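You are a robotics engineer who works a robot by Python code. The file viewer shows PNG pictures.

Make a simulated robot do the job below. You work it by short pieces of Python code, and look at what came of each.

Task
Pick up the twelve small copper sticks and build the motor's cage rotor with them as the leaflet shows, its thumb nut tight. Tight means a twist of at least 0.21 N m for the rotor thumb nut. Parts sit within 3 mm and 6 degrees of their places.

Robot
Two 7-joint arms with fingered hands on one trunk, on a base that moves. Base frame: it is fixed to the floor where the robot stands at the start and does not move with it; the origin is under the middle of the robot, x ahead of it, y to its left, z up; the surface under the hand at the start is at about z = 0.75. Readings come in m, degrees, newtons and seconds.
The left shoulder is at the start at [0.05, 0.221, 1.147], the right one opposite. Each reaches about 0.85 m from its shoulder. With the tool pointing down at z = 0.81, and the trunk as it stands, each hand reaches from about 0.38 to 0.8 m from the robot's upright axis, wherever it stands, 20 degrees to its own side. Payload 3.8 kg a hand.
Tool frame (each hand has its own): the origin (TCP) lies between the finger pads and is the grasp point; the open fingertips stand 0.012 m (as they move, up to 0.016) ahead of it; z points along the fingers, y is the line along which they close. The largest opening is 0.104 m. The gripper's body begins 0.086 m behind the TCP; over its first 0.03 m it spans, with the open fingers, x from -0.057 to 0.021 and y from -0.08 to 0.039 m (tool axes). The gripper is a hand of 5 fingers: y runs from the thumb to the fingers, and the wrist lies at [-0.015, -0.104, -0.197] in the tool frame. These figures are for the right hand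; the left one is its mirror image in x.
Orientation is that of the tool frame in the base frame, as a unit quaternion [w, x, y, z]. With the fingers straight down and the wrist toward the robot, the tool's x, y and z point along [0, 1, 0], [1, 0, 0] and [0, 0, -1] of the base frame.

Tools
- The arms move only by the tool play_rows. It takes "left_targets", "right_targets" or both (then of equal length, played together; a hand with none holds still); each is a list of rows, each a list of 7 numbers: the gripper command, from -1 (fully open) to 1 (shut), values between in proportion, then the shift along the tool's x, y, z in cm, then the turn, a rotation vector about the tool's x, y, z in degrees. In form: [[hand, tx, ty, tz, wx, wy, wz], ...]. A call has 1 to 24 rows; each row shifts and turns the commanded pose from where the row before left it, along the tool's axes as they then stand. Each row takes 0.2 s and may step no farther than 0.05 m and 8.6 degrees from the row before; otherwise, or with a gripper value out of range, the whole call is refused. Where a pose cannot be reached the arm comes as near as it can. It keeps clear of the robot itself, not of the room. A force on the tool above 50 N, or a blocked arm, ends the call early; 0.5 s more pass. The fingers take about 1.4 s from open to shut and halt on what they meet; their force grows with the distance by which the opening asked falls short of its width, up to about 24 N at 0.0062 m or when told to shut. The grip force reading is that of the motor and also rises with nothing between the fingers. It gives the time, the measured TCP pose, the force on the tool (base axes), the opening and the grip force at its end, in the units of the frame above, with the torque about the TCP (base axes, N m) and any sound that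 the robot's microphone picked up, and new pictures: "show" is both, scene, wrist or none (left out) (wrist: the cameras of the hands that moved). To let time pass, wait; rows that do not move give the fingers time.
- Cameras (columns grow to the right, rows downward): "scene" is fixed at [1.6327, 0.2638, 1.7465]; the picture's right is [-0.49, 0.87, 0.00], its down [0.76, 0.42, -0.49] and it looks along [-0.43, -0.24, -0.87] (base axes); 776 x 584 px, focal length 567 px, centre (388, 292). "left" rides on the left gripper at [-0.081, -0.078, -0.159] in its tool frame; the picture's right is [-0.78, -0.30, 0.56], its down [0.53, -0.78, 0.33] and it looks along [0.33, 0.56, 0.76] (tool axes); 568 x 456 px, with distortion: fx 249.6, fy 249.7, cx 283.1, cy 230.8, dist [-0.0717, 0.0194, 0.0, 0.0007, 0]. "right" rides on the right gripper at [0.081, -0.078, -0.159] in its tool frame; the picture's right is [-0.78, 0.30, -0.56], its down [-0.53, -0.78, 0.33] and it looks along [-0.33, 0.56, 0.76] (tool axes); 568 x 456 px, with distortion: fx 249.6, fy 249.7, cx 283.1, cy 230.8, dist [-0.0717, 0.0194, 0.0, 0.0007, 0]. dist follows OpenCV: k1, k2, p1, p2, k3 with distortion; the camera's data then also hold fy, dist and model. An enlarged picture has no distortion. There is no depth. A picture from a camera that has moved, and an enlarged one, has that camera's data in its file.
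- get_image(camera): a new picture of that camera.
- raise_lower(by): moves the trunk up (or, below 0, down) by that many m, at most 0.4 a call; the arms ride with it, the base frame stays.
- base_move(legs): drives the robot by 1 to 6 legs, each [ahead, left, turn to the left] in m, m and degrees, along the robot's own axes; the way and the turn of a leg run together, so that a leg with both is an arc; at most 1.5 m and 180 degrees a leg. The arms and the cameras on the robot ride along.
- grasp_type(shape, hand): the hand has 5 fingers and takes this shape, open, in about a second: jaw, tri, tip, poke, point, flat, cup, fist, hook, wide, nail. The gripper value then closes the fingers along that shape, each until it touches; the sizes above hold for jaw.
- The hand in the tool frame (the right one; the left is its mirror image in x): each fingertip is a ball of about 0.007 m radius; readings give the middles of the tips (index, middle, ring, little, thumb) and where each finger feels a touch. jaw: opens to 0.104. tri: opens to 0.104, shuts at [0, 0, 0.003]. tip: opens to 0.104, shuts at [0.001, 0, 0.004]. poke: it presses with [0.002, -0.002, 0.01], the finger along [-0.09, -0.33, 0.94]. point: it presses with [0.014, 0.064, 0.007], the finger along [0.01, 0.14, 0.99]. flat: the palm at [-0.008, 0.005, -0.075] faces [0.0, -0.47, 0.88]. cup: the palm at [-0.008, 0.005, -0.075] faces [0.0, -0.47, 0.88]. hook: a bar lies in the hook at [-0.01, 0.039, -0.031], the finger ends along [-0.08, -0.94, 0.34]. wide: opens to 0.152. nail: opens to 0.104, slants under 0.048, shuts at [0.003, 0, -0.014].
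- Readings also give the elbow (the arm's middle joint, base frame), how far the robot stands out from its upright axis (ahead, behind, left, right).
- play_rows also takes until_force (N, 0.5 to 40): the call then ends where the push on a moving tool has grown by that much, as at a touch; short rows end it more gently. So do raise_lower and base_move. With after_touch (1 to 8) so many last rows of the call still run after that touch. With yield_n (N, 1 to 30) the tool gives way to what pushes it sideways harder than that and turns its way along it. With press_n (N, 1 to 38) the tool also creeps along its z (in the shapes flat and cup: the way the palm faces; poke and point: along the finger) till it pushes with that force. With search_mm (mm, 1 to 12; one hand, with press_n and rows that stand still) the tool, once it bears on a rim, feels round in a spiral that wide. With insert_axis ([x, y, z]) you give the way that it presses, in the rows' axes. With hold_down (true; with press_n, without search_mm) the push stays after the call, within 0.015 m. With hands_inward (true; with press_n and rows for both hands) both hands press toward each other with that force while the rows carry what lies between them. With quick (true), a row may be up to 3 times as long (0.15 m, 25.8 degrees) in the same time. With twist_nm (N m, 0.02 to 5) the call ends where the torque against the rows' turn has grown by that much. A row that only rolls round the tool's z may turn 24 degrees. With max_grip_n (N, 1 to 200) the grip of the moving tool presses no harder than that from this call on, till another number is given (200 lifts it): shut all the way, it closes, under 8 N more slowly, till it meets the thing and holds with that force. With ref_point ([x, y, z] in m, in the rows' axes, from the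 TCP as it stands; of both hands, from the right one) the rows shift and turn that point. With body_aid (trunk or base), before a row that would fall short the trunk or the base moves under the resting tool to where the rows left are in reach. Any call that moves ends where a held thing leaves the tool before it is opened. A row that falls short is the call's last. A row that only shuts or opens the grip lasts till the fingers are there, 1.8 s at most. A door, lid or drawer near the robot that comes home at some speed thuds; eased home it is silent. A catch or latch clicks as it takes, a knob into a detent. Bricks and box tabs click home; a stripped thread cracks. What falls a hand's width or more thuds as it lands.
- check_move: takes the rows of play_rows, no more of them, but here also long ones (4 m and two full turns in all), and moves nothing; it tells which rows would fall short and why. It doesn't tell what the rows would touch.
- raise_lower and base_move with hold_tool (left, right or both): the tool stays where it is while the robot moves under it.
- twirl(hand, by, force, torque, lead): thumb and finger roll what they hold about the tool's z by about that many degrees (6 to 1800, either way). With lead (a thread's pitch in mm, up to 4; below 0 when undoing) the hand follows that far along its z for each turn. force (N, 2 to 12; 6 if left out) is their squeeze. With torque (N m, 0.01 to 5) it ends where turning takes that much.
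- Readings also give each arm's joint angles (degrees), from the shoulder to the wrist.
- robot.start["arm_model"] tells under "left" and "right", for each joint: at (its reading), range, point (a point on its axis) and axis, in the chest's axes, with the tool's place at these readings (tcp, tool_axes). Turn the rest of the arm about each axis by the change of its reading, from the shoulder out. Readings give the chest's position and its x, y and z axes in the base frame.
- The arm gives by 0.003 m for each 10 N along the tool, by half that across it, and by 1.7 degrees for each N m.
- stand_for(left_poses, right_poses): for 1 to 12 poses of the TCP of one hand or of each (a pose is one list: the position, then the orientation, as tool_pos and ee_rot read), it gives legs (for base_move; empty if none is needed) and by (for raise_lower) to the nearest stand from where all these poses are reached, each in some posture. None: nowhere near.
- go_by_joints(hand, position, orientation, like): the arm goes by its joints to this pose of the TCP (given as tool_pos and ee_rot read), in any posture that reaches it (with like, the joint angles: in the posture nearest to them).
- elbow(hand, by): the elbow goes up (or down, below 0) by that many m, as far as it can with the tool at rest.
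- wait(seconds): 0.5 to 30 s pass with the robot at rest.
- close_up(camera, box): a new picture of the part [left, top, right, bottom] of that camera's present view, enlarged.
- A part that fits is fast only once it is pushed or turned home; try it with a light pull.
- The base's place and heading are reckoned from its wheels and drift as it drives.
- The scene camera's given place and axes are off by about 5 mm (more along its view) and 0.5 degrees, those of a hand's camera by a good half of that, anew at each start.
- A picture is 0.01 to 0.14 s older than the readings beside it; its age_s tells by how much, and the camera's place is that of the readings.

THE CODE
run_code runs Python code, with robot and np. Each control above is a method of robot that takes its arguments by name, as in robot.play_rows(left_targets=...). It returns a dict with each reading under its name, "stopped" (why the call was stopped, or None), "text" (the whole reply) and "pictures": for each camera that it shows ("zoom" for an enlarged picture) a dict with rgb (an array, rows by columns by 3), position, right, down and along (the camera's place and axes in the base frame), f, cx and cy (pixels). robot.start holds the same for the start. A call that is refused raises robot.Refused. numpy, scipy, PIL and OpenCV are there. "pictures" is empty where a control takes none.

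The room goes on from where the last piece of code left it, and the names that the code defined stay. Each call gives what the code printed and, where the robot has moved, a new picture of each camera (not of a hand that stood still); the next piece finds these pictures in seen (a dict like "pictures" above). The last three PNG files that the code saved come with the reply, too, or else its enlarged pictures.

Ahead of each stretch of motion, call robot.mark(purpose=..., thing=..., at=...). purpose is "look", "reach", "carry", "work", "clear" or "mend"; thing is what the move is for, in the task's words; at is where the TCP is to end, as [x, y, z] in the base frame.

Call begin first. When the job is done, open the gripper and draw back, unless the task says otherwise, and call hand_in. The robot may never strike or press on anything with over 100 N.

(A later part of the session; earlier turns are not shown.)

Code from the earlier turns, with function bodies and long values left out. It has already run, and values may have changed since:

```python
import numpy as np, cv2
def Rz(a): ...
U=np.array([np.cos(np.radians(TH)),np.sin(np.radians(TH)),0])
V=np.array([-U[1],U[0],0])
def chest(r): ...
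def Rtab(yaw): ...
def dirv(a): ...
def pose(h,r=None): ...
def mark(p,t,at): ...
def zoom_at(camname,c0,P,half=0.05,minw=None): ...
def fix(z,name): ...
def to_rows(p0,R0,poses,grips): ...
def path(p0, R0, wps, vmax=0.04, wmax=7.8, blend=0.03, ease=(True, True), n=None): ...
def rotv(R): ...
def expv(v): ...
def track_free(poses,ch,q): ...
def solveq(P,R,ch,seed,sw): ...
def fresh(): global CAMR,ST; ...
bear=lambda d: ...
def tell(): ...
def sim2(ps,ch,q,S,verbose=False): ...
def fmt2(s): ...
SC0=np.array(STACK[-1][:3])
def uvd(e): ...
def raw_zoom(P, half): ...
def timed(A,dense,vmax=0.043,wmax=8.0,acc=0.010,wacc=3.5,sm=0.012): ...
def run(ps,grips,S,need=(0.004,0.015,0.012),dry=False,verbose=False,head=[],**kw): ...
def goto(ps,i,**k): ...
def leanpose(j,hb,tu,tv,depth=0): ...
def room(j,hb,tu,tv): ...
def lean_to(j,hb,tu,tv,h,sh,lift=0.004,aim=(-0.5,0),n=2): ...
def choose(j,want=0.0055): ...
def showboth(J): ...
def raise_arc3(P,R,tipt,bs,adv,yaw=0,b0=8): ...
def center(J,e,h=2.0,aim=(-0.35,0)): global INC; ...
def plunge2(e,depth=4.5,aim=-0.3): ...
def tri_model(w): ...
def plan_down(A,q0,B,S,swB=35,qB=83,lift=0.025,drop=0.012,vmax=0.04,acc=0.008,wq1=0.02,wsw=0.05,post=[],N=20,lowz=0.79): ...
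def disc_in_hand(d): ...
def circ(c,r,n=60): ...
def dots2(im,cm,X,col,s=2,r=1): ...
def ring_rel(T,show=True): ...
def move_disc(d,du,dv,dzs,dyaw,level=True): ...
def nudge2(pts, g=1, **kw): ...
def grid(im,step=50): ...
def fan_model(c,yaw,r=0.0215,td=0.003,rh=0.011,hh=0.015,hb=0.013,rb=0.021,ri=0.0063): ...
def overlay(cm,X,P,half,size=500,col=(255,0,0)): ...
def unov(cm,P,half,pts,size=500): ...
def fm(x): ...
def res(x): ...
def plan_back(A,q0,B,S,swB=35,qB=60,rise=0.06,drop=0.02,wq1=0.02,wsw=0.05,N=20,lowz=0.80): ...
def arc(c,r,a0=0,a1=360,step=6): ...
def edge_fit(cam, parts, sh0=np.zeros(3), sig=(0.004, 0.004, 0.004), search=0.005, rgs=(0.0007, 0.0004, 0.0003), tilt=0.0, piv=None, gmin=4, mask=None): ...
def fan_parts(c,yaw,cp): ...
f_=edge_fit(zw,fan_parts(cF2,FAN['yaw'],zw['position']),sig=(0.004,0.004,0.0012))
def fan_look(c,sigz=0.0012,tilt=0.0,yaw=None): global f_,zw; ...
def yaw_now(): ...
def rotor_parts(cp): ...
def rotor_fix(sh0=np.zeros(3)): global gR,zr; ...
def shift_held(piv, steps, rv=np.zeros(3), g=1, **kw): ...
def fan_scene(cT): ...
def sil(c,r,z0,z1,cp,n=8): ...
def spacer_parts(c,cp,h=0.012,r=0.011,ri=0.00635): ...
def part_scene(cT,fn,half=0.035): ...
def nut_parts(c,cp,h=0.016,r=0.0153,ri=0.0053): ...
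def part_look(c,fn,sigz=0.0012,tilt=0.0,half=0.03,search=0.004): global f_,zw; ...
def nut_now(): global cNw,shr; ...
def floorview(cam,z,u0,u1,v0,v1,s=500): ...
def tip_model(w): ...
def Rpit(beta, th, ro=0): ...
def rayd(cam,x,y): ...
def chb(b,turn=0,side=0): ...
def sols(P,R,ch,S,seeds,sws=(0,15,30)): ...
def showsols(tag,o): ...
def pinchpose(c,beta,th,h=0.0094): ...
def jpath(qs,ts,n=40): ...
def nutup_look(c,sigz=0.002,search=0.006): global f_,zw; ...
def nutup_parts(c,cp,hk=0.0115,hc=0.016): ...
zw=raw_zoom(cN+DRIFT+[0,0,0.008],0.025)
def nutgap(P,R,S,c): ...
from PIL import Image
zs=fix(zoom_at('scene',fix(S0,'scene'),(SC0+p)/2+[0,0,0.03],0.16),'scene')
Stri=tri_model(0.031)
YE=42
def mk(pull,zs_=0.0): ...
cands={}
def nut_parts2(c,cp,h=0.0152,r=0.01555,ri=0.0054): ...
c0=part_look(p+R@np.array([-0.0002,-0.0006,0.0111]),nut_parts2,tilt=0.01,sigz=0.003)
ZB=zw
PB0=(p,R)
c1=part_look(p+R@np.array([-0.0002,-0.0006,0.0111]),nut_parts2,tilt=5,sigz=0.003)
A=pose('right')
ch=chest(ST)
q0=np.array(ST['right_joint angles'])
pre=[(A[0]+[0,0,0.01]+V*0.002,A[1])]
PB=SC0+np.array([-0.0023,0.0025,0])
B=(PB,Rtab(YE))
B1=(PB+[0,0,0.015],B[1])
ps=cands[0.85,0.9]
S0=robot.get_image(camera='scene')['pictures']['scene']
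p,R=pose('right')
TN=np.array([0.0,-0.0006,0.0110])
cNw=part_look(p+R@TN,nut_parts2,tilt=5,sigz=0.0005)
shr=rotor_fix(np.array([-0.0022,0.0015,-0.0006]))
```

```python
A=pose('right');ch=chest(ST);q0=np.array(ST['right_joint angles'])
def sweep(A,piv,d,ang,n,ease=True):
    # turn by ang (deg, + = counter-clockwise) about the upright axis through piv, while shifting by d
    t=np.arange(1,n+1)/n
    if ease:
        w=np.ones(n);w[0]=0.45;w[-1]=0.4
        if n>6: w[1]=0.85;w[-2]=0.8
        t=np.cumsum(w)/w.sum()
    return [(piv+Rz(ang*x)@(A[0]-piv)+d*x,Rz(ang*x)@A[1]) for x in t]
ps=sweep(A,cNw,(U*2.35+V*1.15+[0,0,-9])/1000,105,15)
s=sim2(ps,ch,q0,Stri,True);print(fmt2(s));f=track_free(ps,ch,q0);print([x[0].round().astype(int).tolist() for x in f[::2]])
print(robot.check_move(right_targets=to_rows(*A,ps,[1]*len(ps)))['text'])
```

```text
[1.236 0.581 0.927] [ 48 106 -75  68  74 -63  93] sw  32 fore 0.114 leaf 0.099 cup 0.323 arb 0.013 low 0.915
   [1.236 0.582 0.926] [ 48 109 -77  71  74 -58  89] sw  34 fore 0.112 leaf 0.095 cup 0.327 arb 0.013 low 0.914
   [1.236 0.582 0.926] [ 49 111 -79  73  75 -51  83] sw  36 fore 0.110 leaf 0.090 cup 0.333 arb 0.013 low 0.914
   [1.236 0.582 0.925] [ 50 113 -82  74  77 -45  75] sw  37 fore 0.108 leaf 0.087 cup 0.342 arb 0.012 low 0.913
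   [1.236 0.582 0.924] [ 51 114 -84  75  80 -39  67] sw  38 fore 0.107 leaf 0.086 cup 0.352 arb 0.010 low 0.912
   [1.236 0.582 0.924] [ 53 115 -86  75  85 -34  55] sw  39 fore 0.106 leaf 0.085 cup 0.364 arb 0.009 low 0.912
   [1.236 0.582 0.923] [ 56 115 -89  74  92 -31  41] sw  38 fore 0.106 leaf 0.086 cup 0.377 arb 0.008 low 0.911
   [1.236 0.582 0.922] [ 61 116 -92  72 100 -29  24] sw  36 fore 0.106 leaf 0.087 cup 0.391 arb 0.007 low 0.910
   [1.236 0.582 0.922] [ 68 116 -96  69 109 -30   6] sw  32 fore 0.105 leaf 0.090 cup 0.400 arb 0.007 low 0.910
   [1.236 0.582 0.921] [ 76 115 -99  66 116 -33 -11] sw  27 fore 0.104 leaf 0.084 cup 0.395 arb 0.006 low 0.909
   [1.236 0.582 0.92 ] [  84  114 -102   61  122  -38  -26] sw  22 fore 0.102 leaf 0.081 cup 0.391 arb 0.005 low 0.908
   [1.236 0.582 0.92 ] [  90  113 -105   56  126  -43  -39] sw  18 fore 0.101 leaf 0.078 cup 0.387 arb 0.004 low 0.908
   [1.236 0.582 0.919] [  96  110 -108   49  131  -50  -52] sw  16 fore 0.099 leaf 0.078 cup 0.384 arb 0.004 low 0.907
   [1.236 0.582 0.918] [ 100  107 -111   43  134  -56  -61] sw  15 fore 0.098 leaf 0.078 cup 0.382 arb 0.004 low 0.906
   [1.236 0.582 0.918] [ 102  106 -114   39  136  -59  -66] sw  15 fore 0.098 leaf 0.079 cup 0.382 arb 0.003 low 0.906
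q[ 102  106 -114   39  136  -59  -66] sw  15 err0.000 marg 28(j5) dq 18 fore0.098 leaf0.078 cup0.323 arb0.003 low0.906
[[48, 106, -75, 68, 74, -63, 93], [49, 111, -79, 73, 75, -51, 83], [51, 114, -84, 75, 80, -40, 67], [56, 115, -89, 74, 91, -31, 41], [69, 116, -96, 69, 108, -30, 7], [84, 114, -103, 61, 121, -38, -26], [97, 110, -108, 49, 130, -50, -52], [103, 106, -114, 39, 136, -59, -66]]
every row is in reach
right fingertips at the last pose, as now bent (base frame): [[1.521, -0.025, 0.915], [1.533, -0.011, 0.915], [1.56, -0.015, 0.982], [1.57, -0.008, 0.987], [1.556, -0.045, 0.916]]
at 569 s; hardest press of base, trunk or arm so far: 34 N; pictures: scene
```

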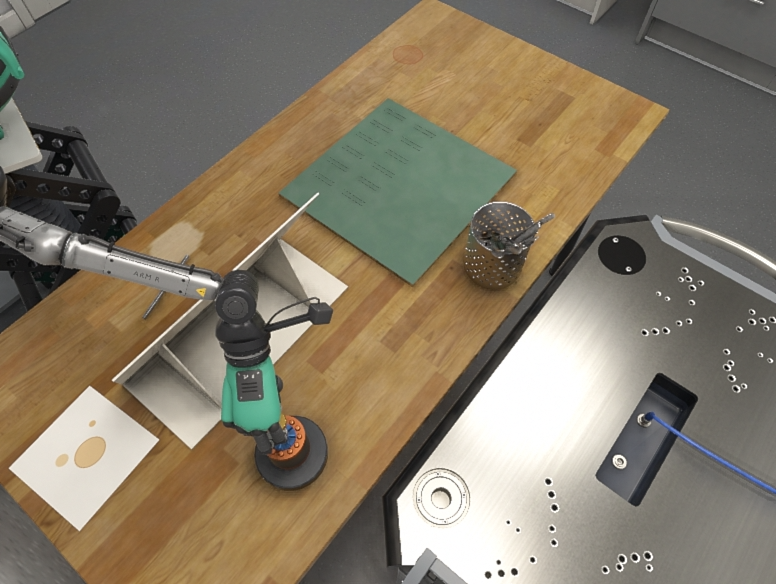

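```python
def tooth_parts(c,cp,R,ph,nT=24,h=0.0152,ro=0.016,rv=0.0151,ri=0.0054,hb=0.0044):
    # zigzag outline of the top face, lower zigzag on the camera side, bore
    b=bear((cp-c)*[1,1,0]);X=[];T=[];Xb=[];Tb=[]
    for k in range(2*nT):
        a0=ph+k*180/nT;a1=a0+180/nT;P0=dirv(a0)*(ro if k%2==0 else rv);P1=dirv(a1)*(rv if k%2==0 else ro);t=(P1-P0)/np.linalg.norm(P1-P0)
        dd=abs((a0+90/nT-b+180)%360-180)
        for s_ in (0.3,0.5,0.7):
            if dd>95: X.append(c+P0+(P1-P0)*s_+[0,0,h]);T.append(t)
            if dd<65: Xb.append(c+P0+(P1-P0)*s_+[0,0,hb]);Tb.append(t)
    return [(np.array(X),np.array(T)),(np.array(Xb),np.array(Tb)),arc(c+[0,0,h-0.0004],ri,step=6)]
pB,RB=PB0;cB=pB+RB@np.array([-0.0002,-0.0006,0.0111])
best=[]
for nT in (22,24,26,28):
    for ph in np.arange(0,360/nT,1.5):
        f=edge_fit(ZB,tooth_parts(cB,ZB['position'],RB,ph,nT),sh0=np.array([1e-5,1e-5,0]),sig=(0.002,0.002,0.0001),search=0,rgs=(0.0006,0.0003),tilt=0.01,piv=cB+[0,0,0.009])
        if f: best.append((f['med'],nT,ph,f['n']))
best.sort(key=lambda x:x[0]);print(*best[:6],sep='\n')
_,nT,ph,_=best[0]
f=edge_fit(ZB,tooth_parts(cB,ZB['position'],RB,ph,nT),sh0=np.array([1e-5,1e-5,0]),sig=(0.002,0.002,0.0001),search=0,rgs=(0.0006,0.0003),tilt=0.01,piv=cB+[0,0,0.009])
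Image.fromarray(overlay(ZB,f['X'],cB+[0,0,0.009],0.022,1000)).save('a.png')
```

```text
(np.float64(0.0770592916508782), 24, np.float64(6.0), [(66, 0.0), (5, 0.35), (58, -0.09)])
(np.float64(0.08387301786026419), 22, np.float64(10.5), [(31, -0.01), (8, 0.28), (51, -0.04)])
(np.float64(0.08840270813466143), 24, np.float64(12.0), [(22, -0.01), (10, 0.18), (51, -0.04)])
(np.float64(0.09496245768971712), 22, np.float64(1.5), [(33, -0.02), (6, 0.28), (51, -0.05)])
(np.float64(0.09666920837226045), 22, np.float64(3.0), [(32, 0.03), (7, 0.26), (51, -0.05)])
(np.float64(0.09878009727125679), 26, np.float64(7.5), [(36, 0.03), (13, 0.18), (52, -0.06)])
at 569 s; hardest press of base, trunk or arm so far: 34 N; pictures: a.png
```

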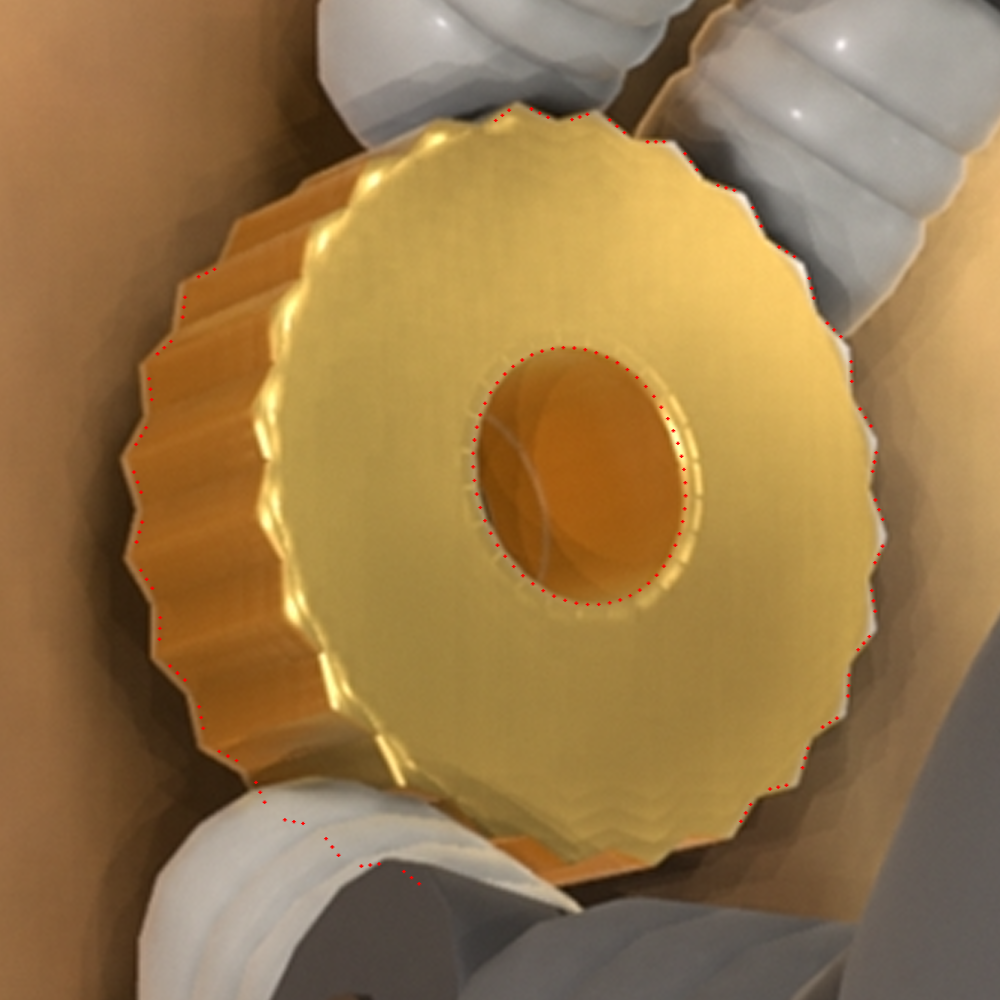

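```python
res=[]
for hb in (0.0034,0.0037,0.004):
  for ro,rv_ in ((0.016,0.0151),(0.0161,0.0152),(0.016,0.0152),(0.0161,0.0153)):
    for ph in (5.5,6,6.5):
        f=edge_fit(ZB,tooth_parts(cB,ZB['position'],RB,ph,24,ro=ro,rv=rv_,hb=hb),sh0=np.array([1e-5,1e-5,0]),sig=(0.002,0.002,0.0001),search=0,rgs=(0.0004,0.0003),tilt=0.01,piv=cB+[0,0,0.009])
        res.append((round(f['med'],3),hb,ro,rv_,ph,f['n'],(RB.T@f['sh']*1000).round(2)))
res.sort(key=lambda x:x[0]);print(*res[:5],sep='\n')
_,HB,RO,RV,PH0,_,_=res[0]
def tooth_fit(z,c,ph0=None,tilt=5,sigz=0.0007,phs=None,search=0.0015):
    out=[]
    for ph in (phs if phs is not None else np.arange(0,15,1.0) if ph0 is None else ph0+np.arange(-3,3.1,0.75)):
        f=edge_fit(z,tooth_parts(c,z['position'],None,ph,24,ro=RO,rv=RV,hb=HB),sh0=np.array([1e-5,1e-5,0]),sig=(0.003,0.003,sigz),search=search,rgs=(0.0005,0.0003,0.0002),tilt=tilt,piv=c+[0,0,0.009])
        if f: out.append((-sum(x[0] for x in f['n'])+200*f['med'],ph,f))
    out.sort(key=lambda x:x[0]);_,ph,f=out[0];f['ph']=ph;f['c']=c+[0,0,0.009]+f['sh']-expv(f['rv'])@np.array([0,0,0.009]);return f
f=tooth_fit(ZB,cB,6);print('table',np.degrees(RB.T@f['rv']).round(1),(RB.T@(f['c']-pB)*1000).round(2),f['n'],f['med'],f['ph'])
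p,R=pose('right');zw=raw_zoom(cNw+[0,0,0.008],0.03)
f=tooth_fit(zw,cNw);print('now',np.degrees(R.T@f['rv']).round(1),np.degrees(f['rv']).round(1),(R.T@(f['c']-p)*1000).round(2),f['n'],f['med'],f['ph'],'from axis',uvd(f['c']-shr-SC0).round(2))
Image.fromarray(overlay(zw,f['X'],cNw+[0,0,0.009],0.022,1000)).save('a.png')
```

```text
(np.float64(0.029), 0.004, 0.0161, 0.0153, 6, [(69, -0.02), (39, -0.01), (44, -0.08)], array([-0.17,  0.09,  0.06]))
(np.float64(0.036), 0.004, 0.0161, 0.0152, 6, [(69, 0.01), (39, 0.02), (44, -0.09)], array([-0.11,  0.03, -0.07]))
(np.float64(0.043), 0.0037, 0.016, 0.0152, 6, [(69, -0.0), (38, 0.0), (54, -0.1)], array([-0.19,  0.13, -0.01]))
(np.float64(0.054), 0.004, 0.0161, 0.0153, 5.5, [(69, -0.02), (38, 0.01), (44, -0.08)], array([-0.16,  0.08,  0.04]))
(np.float64(0.055), 0.0037, 0.016, 0.0151, 6, [(68, 0.02), (38, 0.04), (55, -0.1)], array([-0.14,  0.09, -0.1 ]))
table [1.1 1.  0. ] [ 0.01 -0.9  10.7 ] [(69, -0.0), (38, 0.02), (60, -0.05)] 0.036665167339778204 6.0
now [ 2.1  0.9 -0. ] [-0.3  2.3  0. ] [-0.33 -0.61 11.33] [(66, -0.01), (33, 0.01), (57, 0.01)] 0.02918839545885898 1.0 from axis [-2.14 -1.07 66.83]
at 569 s; hardest press of base, trunk or arm so far: 34 N; pictures: a.png
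```

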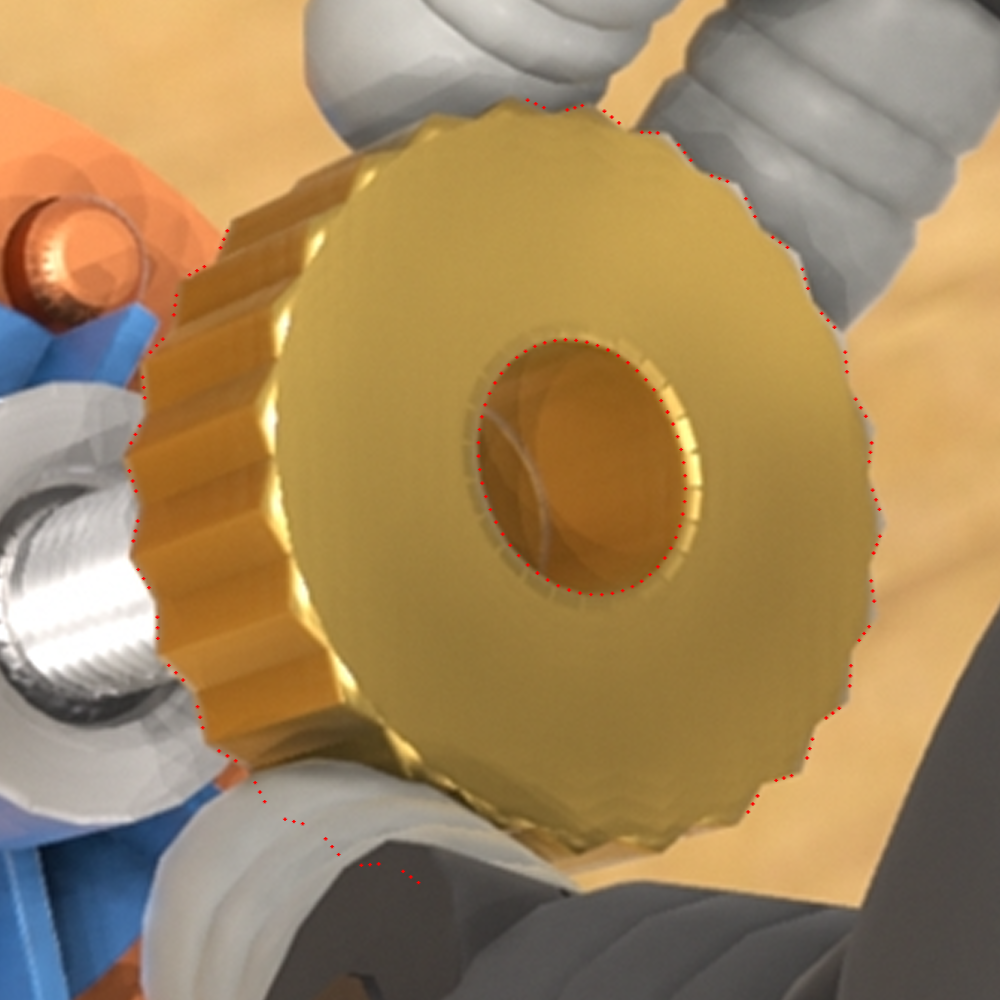

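```python
def nut_now2(ph=None):
    global cNw,shr,zw,S0,fN,TN
    p,R=pose('right');c=p+R@TN;zw=raw_zoom(c+[0,0,0.008],0.03);fN=tooth_fit(zw,c,ph,search=0.003);cNw=fN['c'];shr=rotor_fix(shr+1e-5)
    print('nut in tool',(R.T@(cNw-p)*1000).round(2),'tilt(tool)',(np.degrees(R.T@fN['rv'])-[1.1,1,0]).round(1),fN['n'],'%.3f'%fN['med'],'ph',fN['ph'])
    print('nut bottom from axis',uvd(cNw-shr-SC0).round(2),'over tip %.2f'%((cNw-shr)[2]*1000-905.2),'hand tilt',np.degrees(rotv(R@Rtab(yaw_now()).T)).round(1),'yaw %.1f'%yaw_now(),'TCP from axis',uvd(p-shr-SC0).round(1))
    Image.fromarray(overlay(zw,fN['X'],cNw+[0,0,0.008],0.03,800)).save('b.png')
    S0=robot.get_image(camera='scene')['pictures']['scene']
    try: part_scene(cNw-shr,nut_parts2)
    except Exception as e: print('scene fit failed',e)
TN=np.array([-0.0003,-0.0006,0.0113]);p,R=pose('right')
mark('carry','rotor thumb nut',p+(U*2.2+V*1.1+[0,0,-10.5])/1000)
r=shift_held(cNw,[(1.0,0.5,-2,0.4),(2.0,1.0,-5.5,0.85),(2.2,1.1,-8.5,1),(2.2,1.1,-10.3,1),(2.2,1.1,-10.3,1)],rv=R@np.radians([-1.0,0,0]))
nut_now2(1)
```

```text
track [ 0.789   1.2682 -1.2062] [ 0.2599  0.181  -0.2944]
 t 570.6 None F [0.0, -0.7, -0.6] None op 0.0248 gf 4.5 tips [[0.0088, 0.018, 0.0041], [-0.0002, -0.0228, 0.0031]] [array([1.2481, 0.6013, 0.913 ]), array([1.2236, 0.5675, 0.9133])] touch [[0.0087, 0.0126, 0.0042], [-0.0078, 0.0124, 0.0025], None, None, [-0.0005, -0.0171, 0.0027]]
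  rotor seen at [-0.8   2.55 -2.4 ] [(58, 0.01), (9, -0.22), (19, 0.03)] 0.041
nut in tool [-0.44 -0.59 11.29] tilt(tool) [-1.6 -0.8  0. ] [(68, -0.01), (33, 0.03), (54, 0.01)] 0.037 ph 0.25
nut bottom from axis [ 1.18  1.17 56.86] over tip 2.66 hand tilt [ 0.7 -0.7  0. ] yaw 41.7 TCP from axis [ 1.2  1.7 68.2]
scene [ 1.62  4.12 56.87] [(29, 0.02), (4, 0.12), (2, 0.2)] 0.190
at 571 s; hardest press of base, trunk or arm so far: 34 N; pictures: scene, right, b.png, a.png
```

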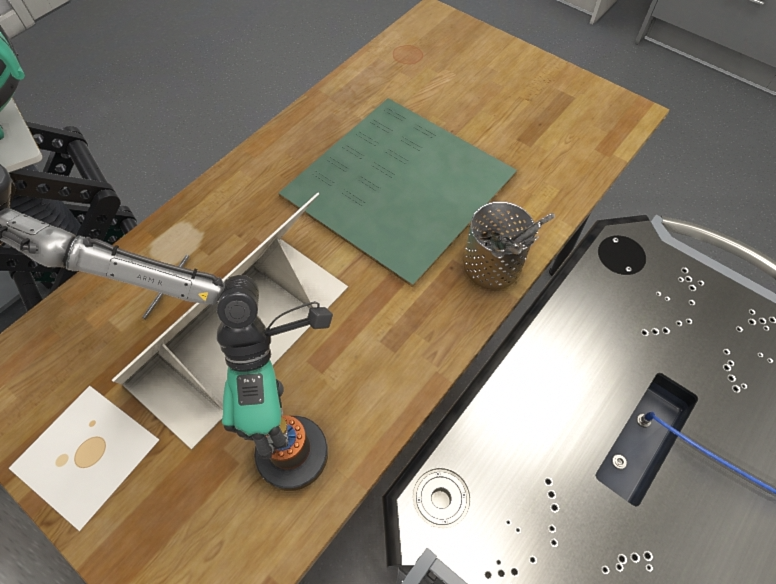

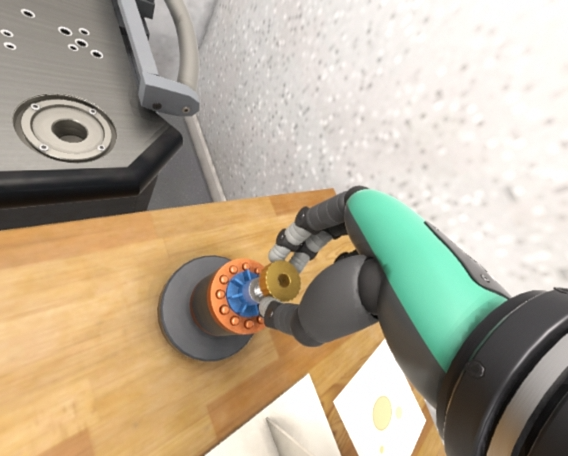

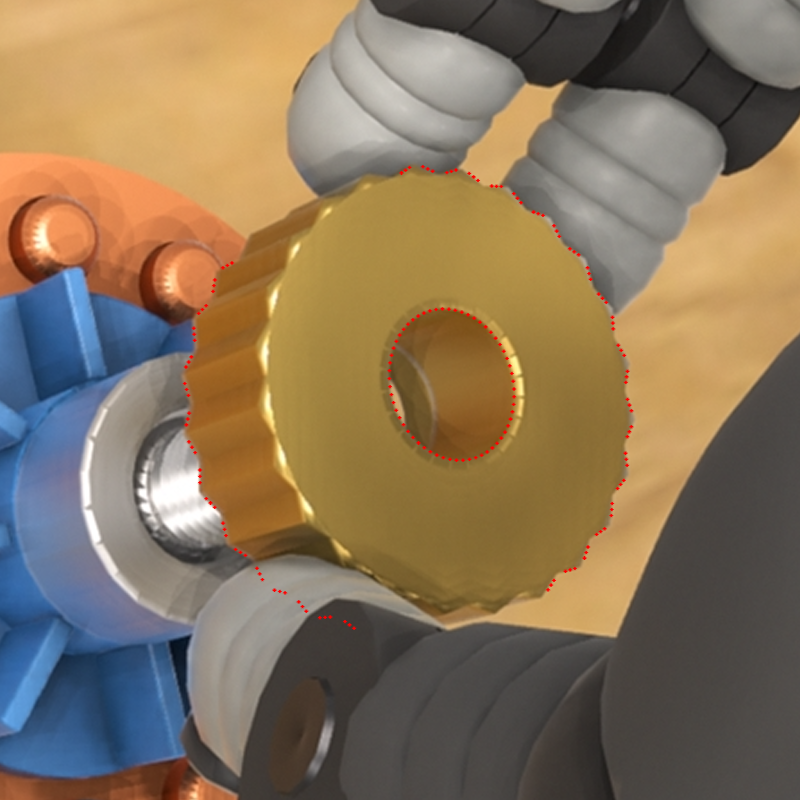

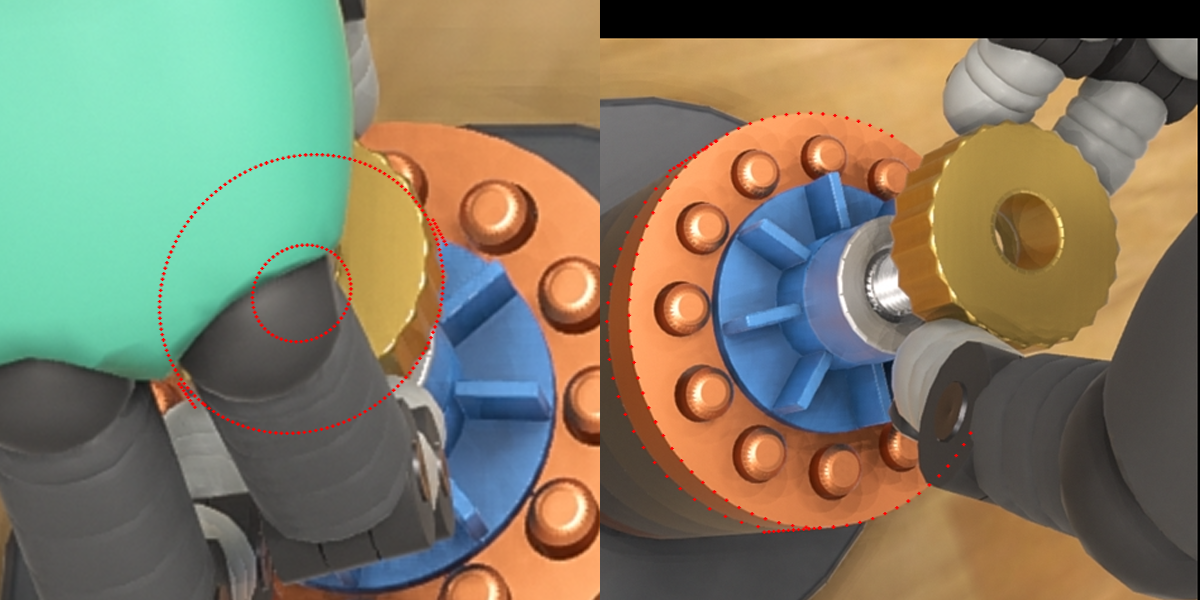

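```python
def tooth_scene(cT,ph,rvw=np.zeros(3),half=0.025):
    global fs_,zs
    zs=fix(zoom_at('scene',fix(S0,'scene'),cT,0.04),'scene');cp=np.array(zs['position']);y=yaw_now();X=[];T=[];Xb=[];Tb=[]
    for k in range(48):
        a0=ph+k*7.5;P0=dirv(a0)*(RO if k%2==0 else RV);P1=dirv(a0+7.5)*(RV if k%2==0 else RO);t=(P1-P0)/np.linalg.norm(P1-P0);d=(a0+3.75-y+180)%360-180
        for s_ in (0.3,0.5,0.7):
            if 50<d<175: X.append(P0+(P1-P0)*s_+[0,0,0.0152-0.009]);T.append(t)
            if 50<d<95: Xb.append(P0+(P1-P0)*s_+[0,0,HB-0.009]);Tb.append(t)
    M=expv(rvw);piv=cT+M@np.array([0,0,0.009]);parts=[(np.array(X)@M.T+piv,np.array(T)),(np.array(Xb)@M.T+piv,np.array(Tb))]
    fs_=edge_fit(zs,parts,sig=(0.003,0.003,0.0003),search=0,rgs=(0.0008,0.0005,0.0003))
    print('scene: bottom from axis',uvd(cT+fs_['sh']-SC0).round(2),fs_['n'],'%.3f'%fs_['med'])
    X0=np.vstack([x[0] for x in parts])
    Image.fromarray(np.hstack([overlay(zs,X0,cT+[0,0,0.005],half,700),overlay(zs,fs_['X'],cT+[0,0,0.005],half,700)])).save('a.png')
p,R=pose('right');rvN=fN['rv']-R@np.radians([1.1,1,0]);print('nut tilt in world',np.degrees(rvN).round(1),'tool',np.degrees(R.T@rvN).round(1))
tooth_scene(cNw-shr,fN['ph'],rvN)
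print(ST['right_fingertips'],ST['right_touch'])
```

```text
nut tilt in world [ 0.2 -1.7 -0. ] tool [-1.6 -0.8  0. ]
scene: bottom from axis [ 1.03  0.67 56.86] [(40, -0.02), (17, 0.03)] 0.047
[[0.0088, 0.018, 0.0041], [-0.0104, 0.0175, 0.0024], [-0.0252, -0.005, -0.063], [-0.0365, -0.0073, -0.0682], [-0.0002, -0.0228, 0.0031]] [[0.0087, 0.0126, 0.0042], [-0.0078, 0.0124, 0.0025], None, None, [-0.0005, -0.0171, 0.0027]]
at 571 s; hardest press of base, trunk or arm so far: 34 N; pictures: a.png
```

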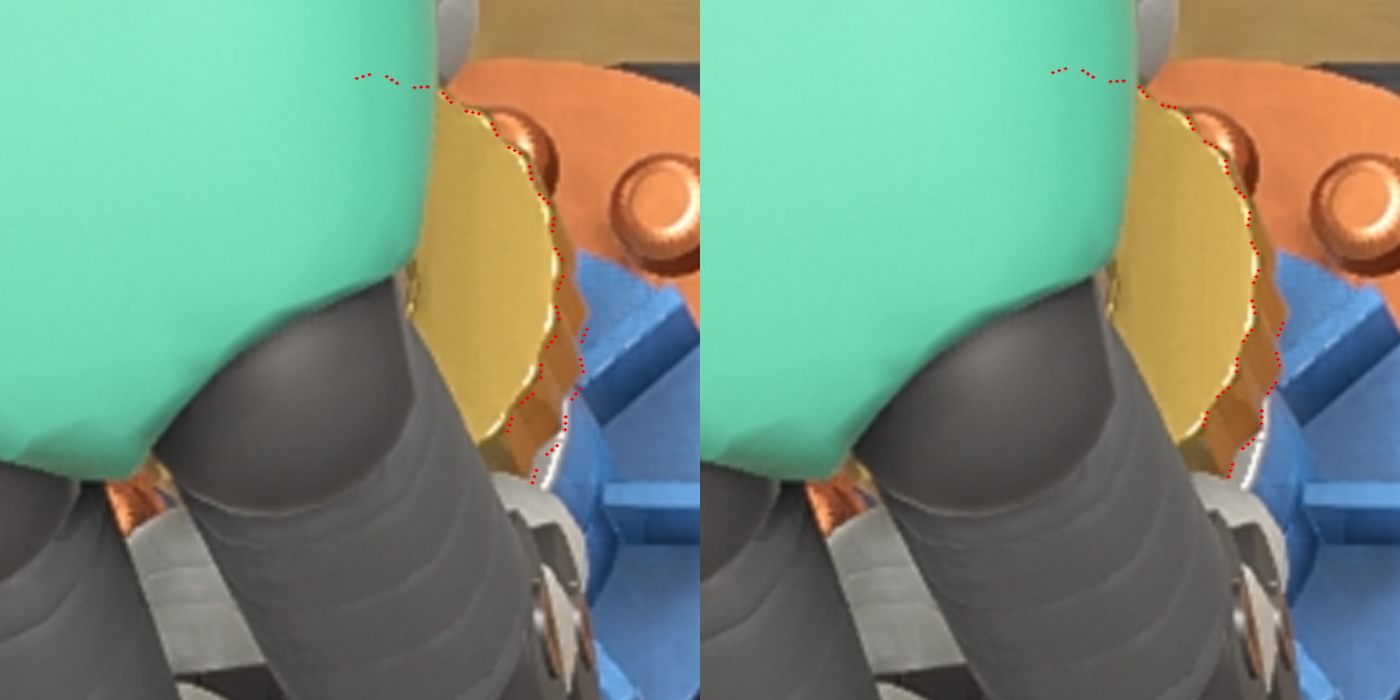

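```python
def nut_now2(ph=None,scene=True):
    global cNw,shr,zw,S0,fN,TN,rvN
    p,R=pose('right');c=p+R@TN;zw=raw_zoom(c+[0,0,0.008],0.03);fN=tooth_fit(zw,c,ph,search=0.003);cNw=fN['c'];shr=rotor_fix(shr+1e-5);rvN=fN['rv']-R@np.radians([1.1,1,0])
    print('nut in tool',(R.T@(cNw-p)*1000).round(2),'tilt(tool axes)',np.degrees(R.T@rvN).round(1),fN['n'],'%.3f'%fN['med'],'ph',fN['ph'])
    print('nut bottom from axis',uvd(cNw-shr-SC0).round(2),'over tip %.2f'%((cNw-shr)[2]*1000-905.2),'hand tilt',np.degrees(rotv(R@Rtab(yaw_now()).T)).round(1),'yaw %.1f'%yaw_now(),'TCP from axis',uvd(p-shr-SC0).round(1))
    print(ST['right_fingertips'][:2],ST['right_fingertips'][4])
    Image.fromarray(overlay(zw,fN['X'],cNw+[0,0,0.008],0.03,800)).save('b.png')
    S0=robot.get_image(camera='scene')['pictures']['scene']
    if scene:
        try: tooth_scene(cNw-shr,fN['ph'],rvN)
        except Exception as e: print('scene fit failed',e)
p,R=pose('right')
mark('carry','rotor thumb nut',p+(U*-1.0+V*-0.8+[0,0,-1.7])/1000)
r=shift_held(cNw,[(-0.6,-0.5,-0.8,0.6),(-0.9,-0.7,-1.6,1),(-0.9,-0.7,-1.6,1)],rv=R@np.radians([0.7,0.3,0]))
nut_now2(0.5)
```

```text
track [ 0.0354  0.6492 -0.6652] [ 0.1274 -0.1189 -0.1512]
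 t 571.4 None F [0.7, -0.7, -0.4] None op 0.0248 gf 4.6 tips [[0.0088, 0.018, 0.0041], [-0.0002, -0.0228, 0.0031]] [array([1.2465, 0.6   , 0.9118]), array([1.2221, 0.5661, 0.9124])] touch [[0.0079, 0.0118, 0.0041], [-0.008, 0.0131, 0.0034], None, None, [-0.0011, -0.0171, 0.0033]]
  rotor seen at [-1.32  1.8  -2.8 ] [(59, 0.01), (9, -0.23), (20, 0.03)] 0.042
nut in tool [-0.5  -0.67 11.21] tilt(tool axes) [-0.8 -1.   0. ] [(69, -0.01), (35, 0.02), (53, 0.01)] 0.041 ph -0.25
nut bottom from axis [ 0.1   0.48 56.28] over tip 2.08 hand tilt [ 0.4 -0.2  0. ] yaw 41.8 TCP from axis [ 0.2  1.2 67.5]
[[0.0088, 0.018, 0.0041], [-0.0104, 0.0175, 0.0024]] [-0.0002, -0.0228, 0.0031]
scene: bottom from axis [-0.04  0.02 56.26] [(40, -0.03), (12, 0.11)] 0.070
at 571 s; hardest press of base, trunk or arm so far: 34 N; pictures: scene, b.png, a.png
```

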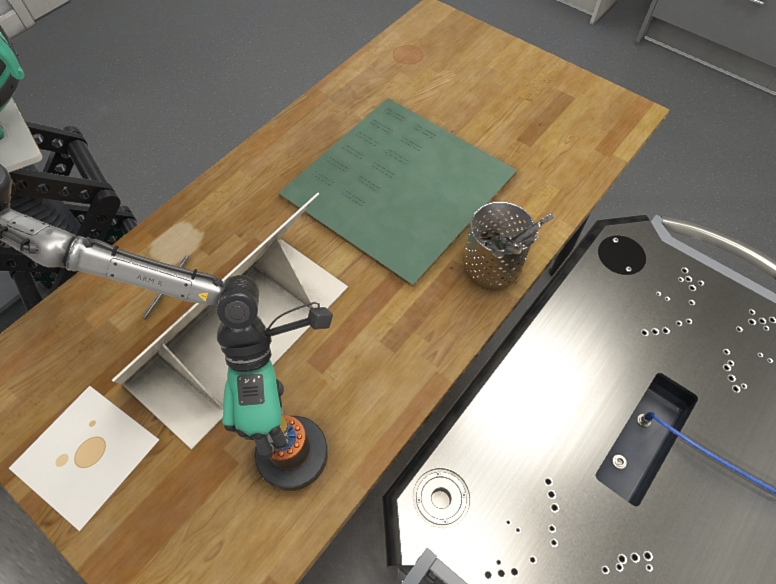

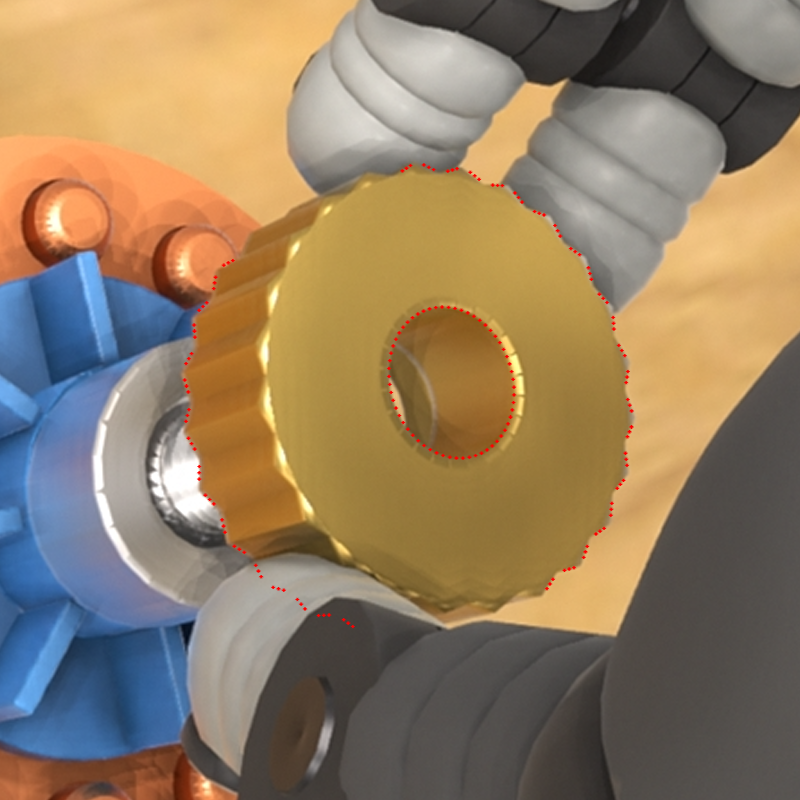

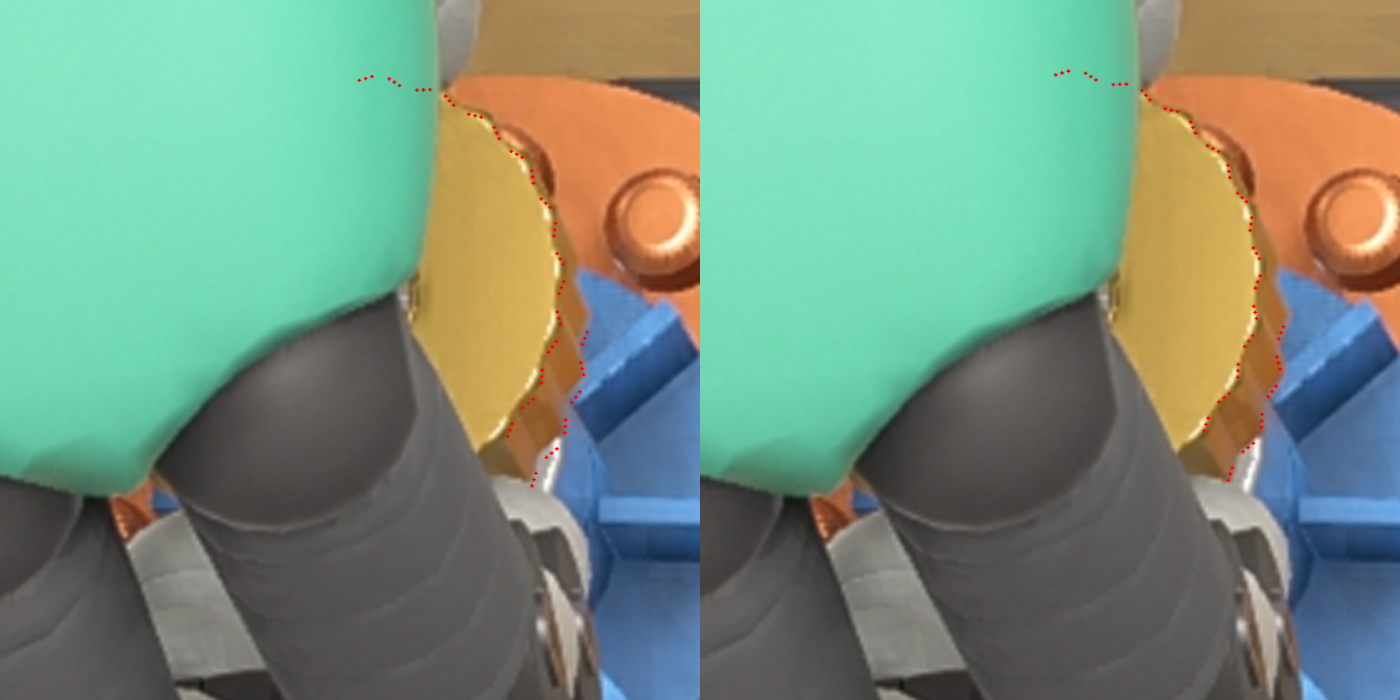

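```python
p,R=pose('right')
mark('carry','rotor thumb nut',p+[0,0,-0.004])
r=nudge2([(0,-0.05,-0.9,0),(0,-0.1,-1.7,0),(0,-0.1,-2.4,0),(0,-0.1,-3.0,0),(0,-0.1,-3.5,0),(0,-0.1,-4.0,0),(0,-0.1,-4.0,0),(0,-0.1,-4.0,0)],until_force=2.5)
nut_now2(0)
```

```text
track [0. 0. 0.] [0. 0. 0.]
 t 573.6 stopped in row 8 (right hand): the force on the tool changed by as much as was asked; the commanded pose now lies on the row's line, as far along as the tool got F [1.4, 0.4, 1.6] [0.36, -0.26, 1.66] op 0.021 gf 4.1 tips [[0.0077, 0.0137, 0.0044], [0.0004, -0.0175, 0.0029]] [array([1.245 , 0.5965, 0.9096]), array([1.2267, 0.5702, 0.9108])] touch [[0.007, 0.0109, 0.0089], [-0.006, 0.0132, 0.009], None, None, [-0.0031, -0.0175, 0.0093]]
   ["stopped in row 8 (right hand): the force on the tool changed by as much as was asked; the commanded pose now lies on the row's line, as far along as the tool got"]
  rotor seen at [-1.34  1.6  -1.61] [(61, 0.02), (8, -0.22), (20, 0.03)] 0.042
nut in tool [-0.91 -1.91 11.1 ] tilt(tool axes) [ 1.  -1.8  0. ] [(6, -0.03), (30, 0.01), (14, -0.02)] 0.079 ph -3.0
nut bottom from axis [ 0.48 -0.31 53.36] over tip -0.84 hand tilt [ 0.5 -0.2  0. ] yaw 41.8 TCP from axis [ 1.3  1.5 64.5]
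[[0.0077, 0.0137, 0.0044], [-0.0089, 0.0158, 0.0038]] [0.0004, -0.0175, 0.0029]
scene: bottom from axis [ 0.78 -0.53 53.37] [(4, 0.05), (13, 0.01)] 0.125
at 574 s; hardest press of base, trunk or arm so far: 34 N; pictures: scene, right, b.png, a.png
```

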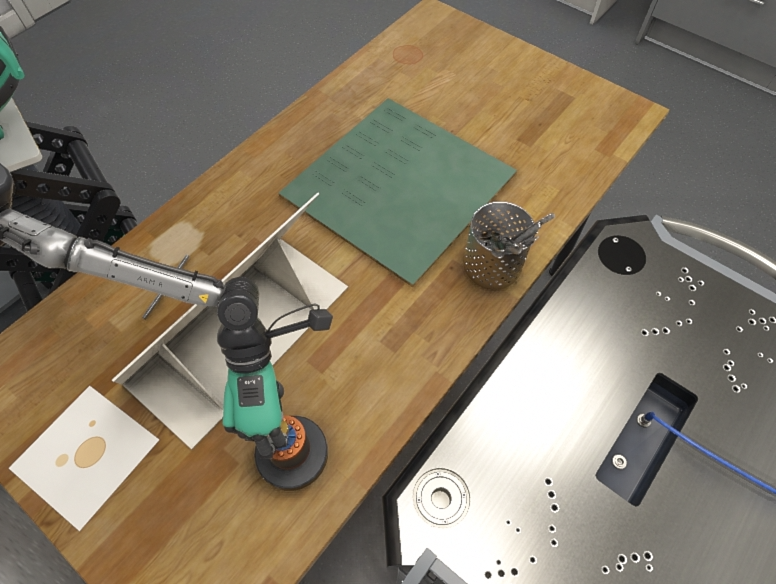

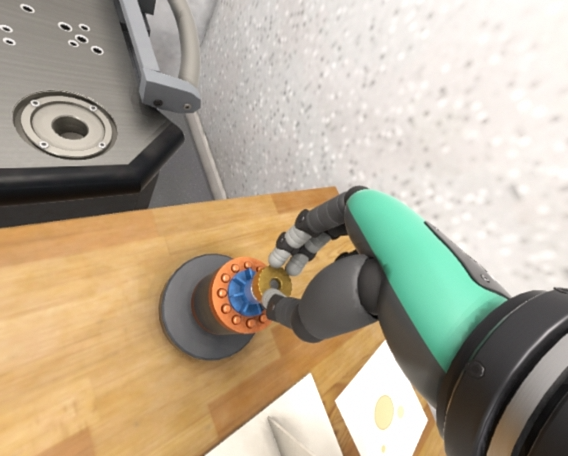

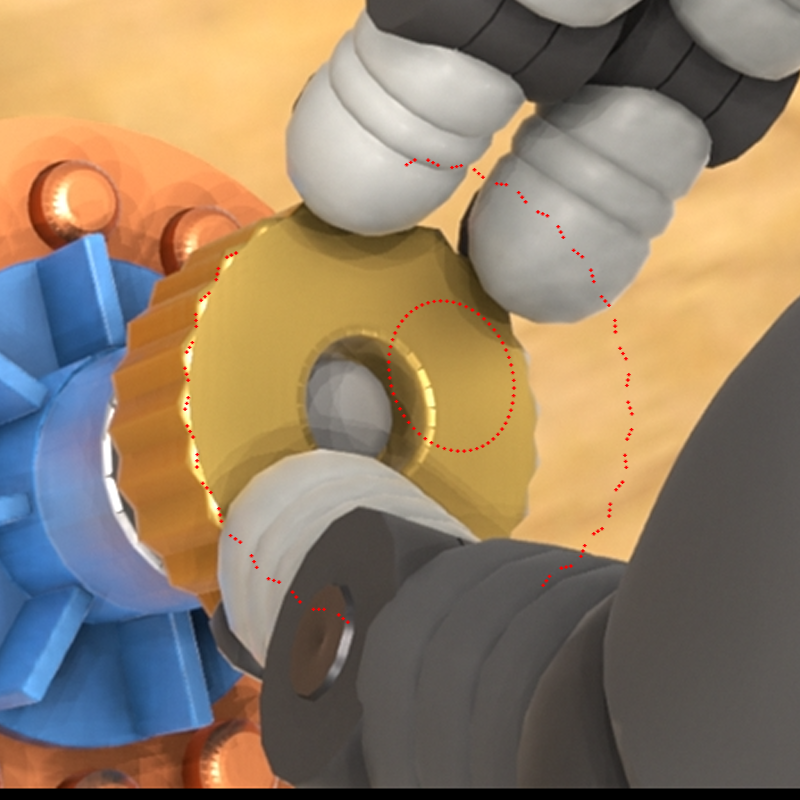

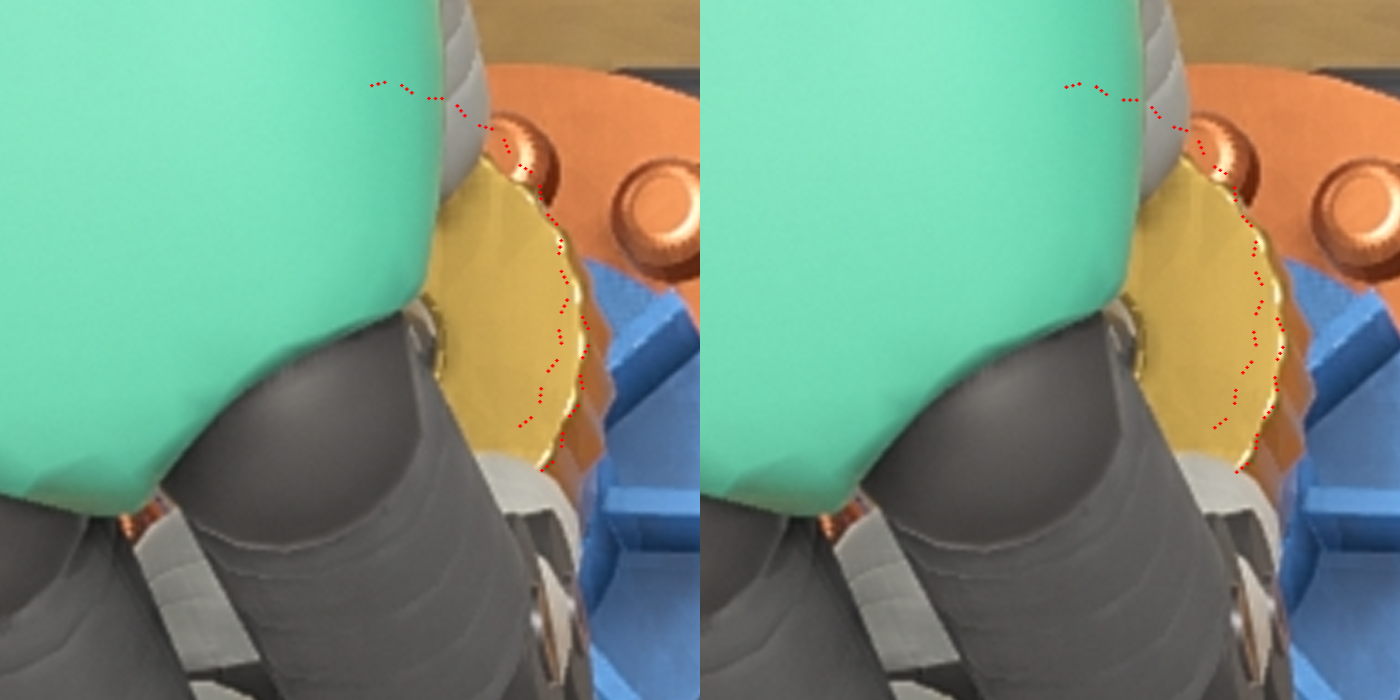

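```python
def nut_on(zb,ph=None,scene=True,mask_thumb=False):
    global zw,fN,shr,cNw,S0
    p,R=pose('right');shr=rotor_fix(shr+1e-5);c=SC0+shr;c[2]=zb+shr[2];zw=raw_zoom(c+[0,0,0.008],0.03);out=[]
    for dz in (-0.001,0,0.001):
      for ph_ in (np.arange(0,15,1.5) if ph is None else ph+np.arange(-3,3.1,1.5)):
        parts=tooth_parts(c+[0,0,dz],zw['position'],None,ph_,24,ro=RO,rv=RV,hb=HB)
        f=edge_fit(zw,parts,sh0=np.array([1e-5,1e-5,0]),sig=(0.0003,0.0003,0.003),search=0,rgs=(0.0006,0.0004,0.0002),tilt=2,piv=c+[0,0,0.009+dz])
        if f: out.append((-sum(x[0] for x in f['n'])+100*f['med'],ph_,dz,f))
    out.sort(key=lambda x:x[0]);_,ph_,dz,fN=out[0];fN['ph']=ph_;cNw=c+[0,0,dz]+fN['sh']
    print('nut bottom z %.2f'%((cNw-shr)[2]*1000),'from axis',uvd(cNw-shr-SC0).round(2)[:2],'tilt',np.degrees(R.T@fN['rv']).round(1),fN['n'],'%.3f'%fN['med'],'ph',ph_,'| in tool',(R.T@(cNw-p)*1000).round(1),'yaw %.1f'%yaw_now())
    Image.fromarray(overlay(zw,fN['X'],cNw+[0,0,0.008],0.03,800)).save('b.png')
    if scene:
        S0=robot.get_image(camera='scene')['pictures']['scene'];tooth_scene(cNw-shr,ph_)
nut_on(0.892)
```

```text
rotor seen at [-1.34  1.6  -1.61] [(61, 0.01), (10, -0.22), (20, 0.03)] 0.041
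nut bottom z 892.91 from axis [ 0.48 -0.03] tilt [0.7 1.2 0. ] [(36, -0.03), (36, -0.03), (40, 0.04)] 0.044 ph 9.0 | in tool [-0.8 -1.8 22.5] yaw 41.8
scene: bottom from axis [ 0.42 -0.44 41.91] [(37, -0.02), (11, 0.15)] 0.100
at 574 s; hardest press of base, trunk or arm so far: 34 N; pictures: b.png, a.png
```

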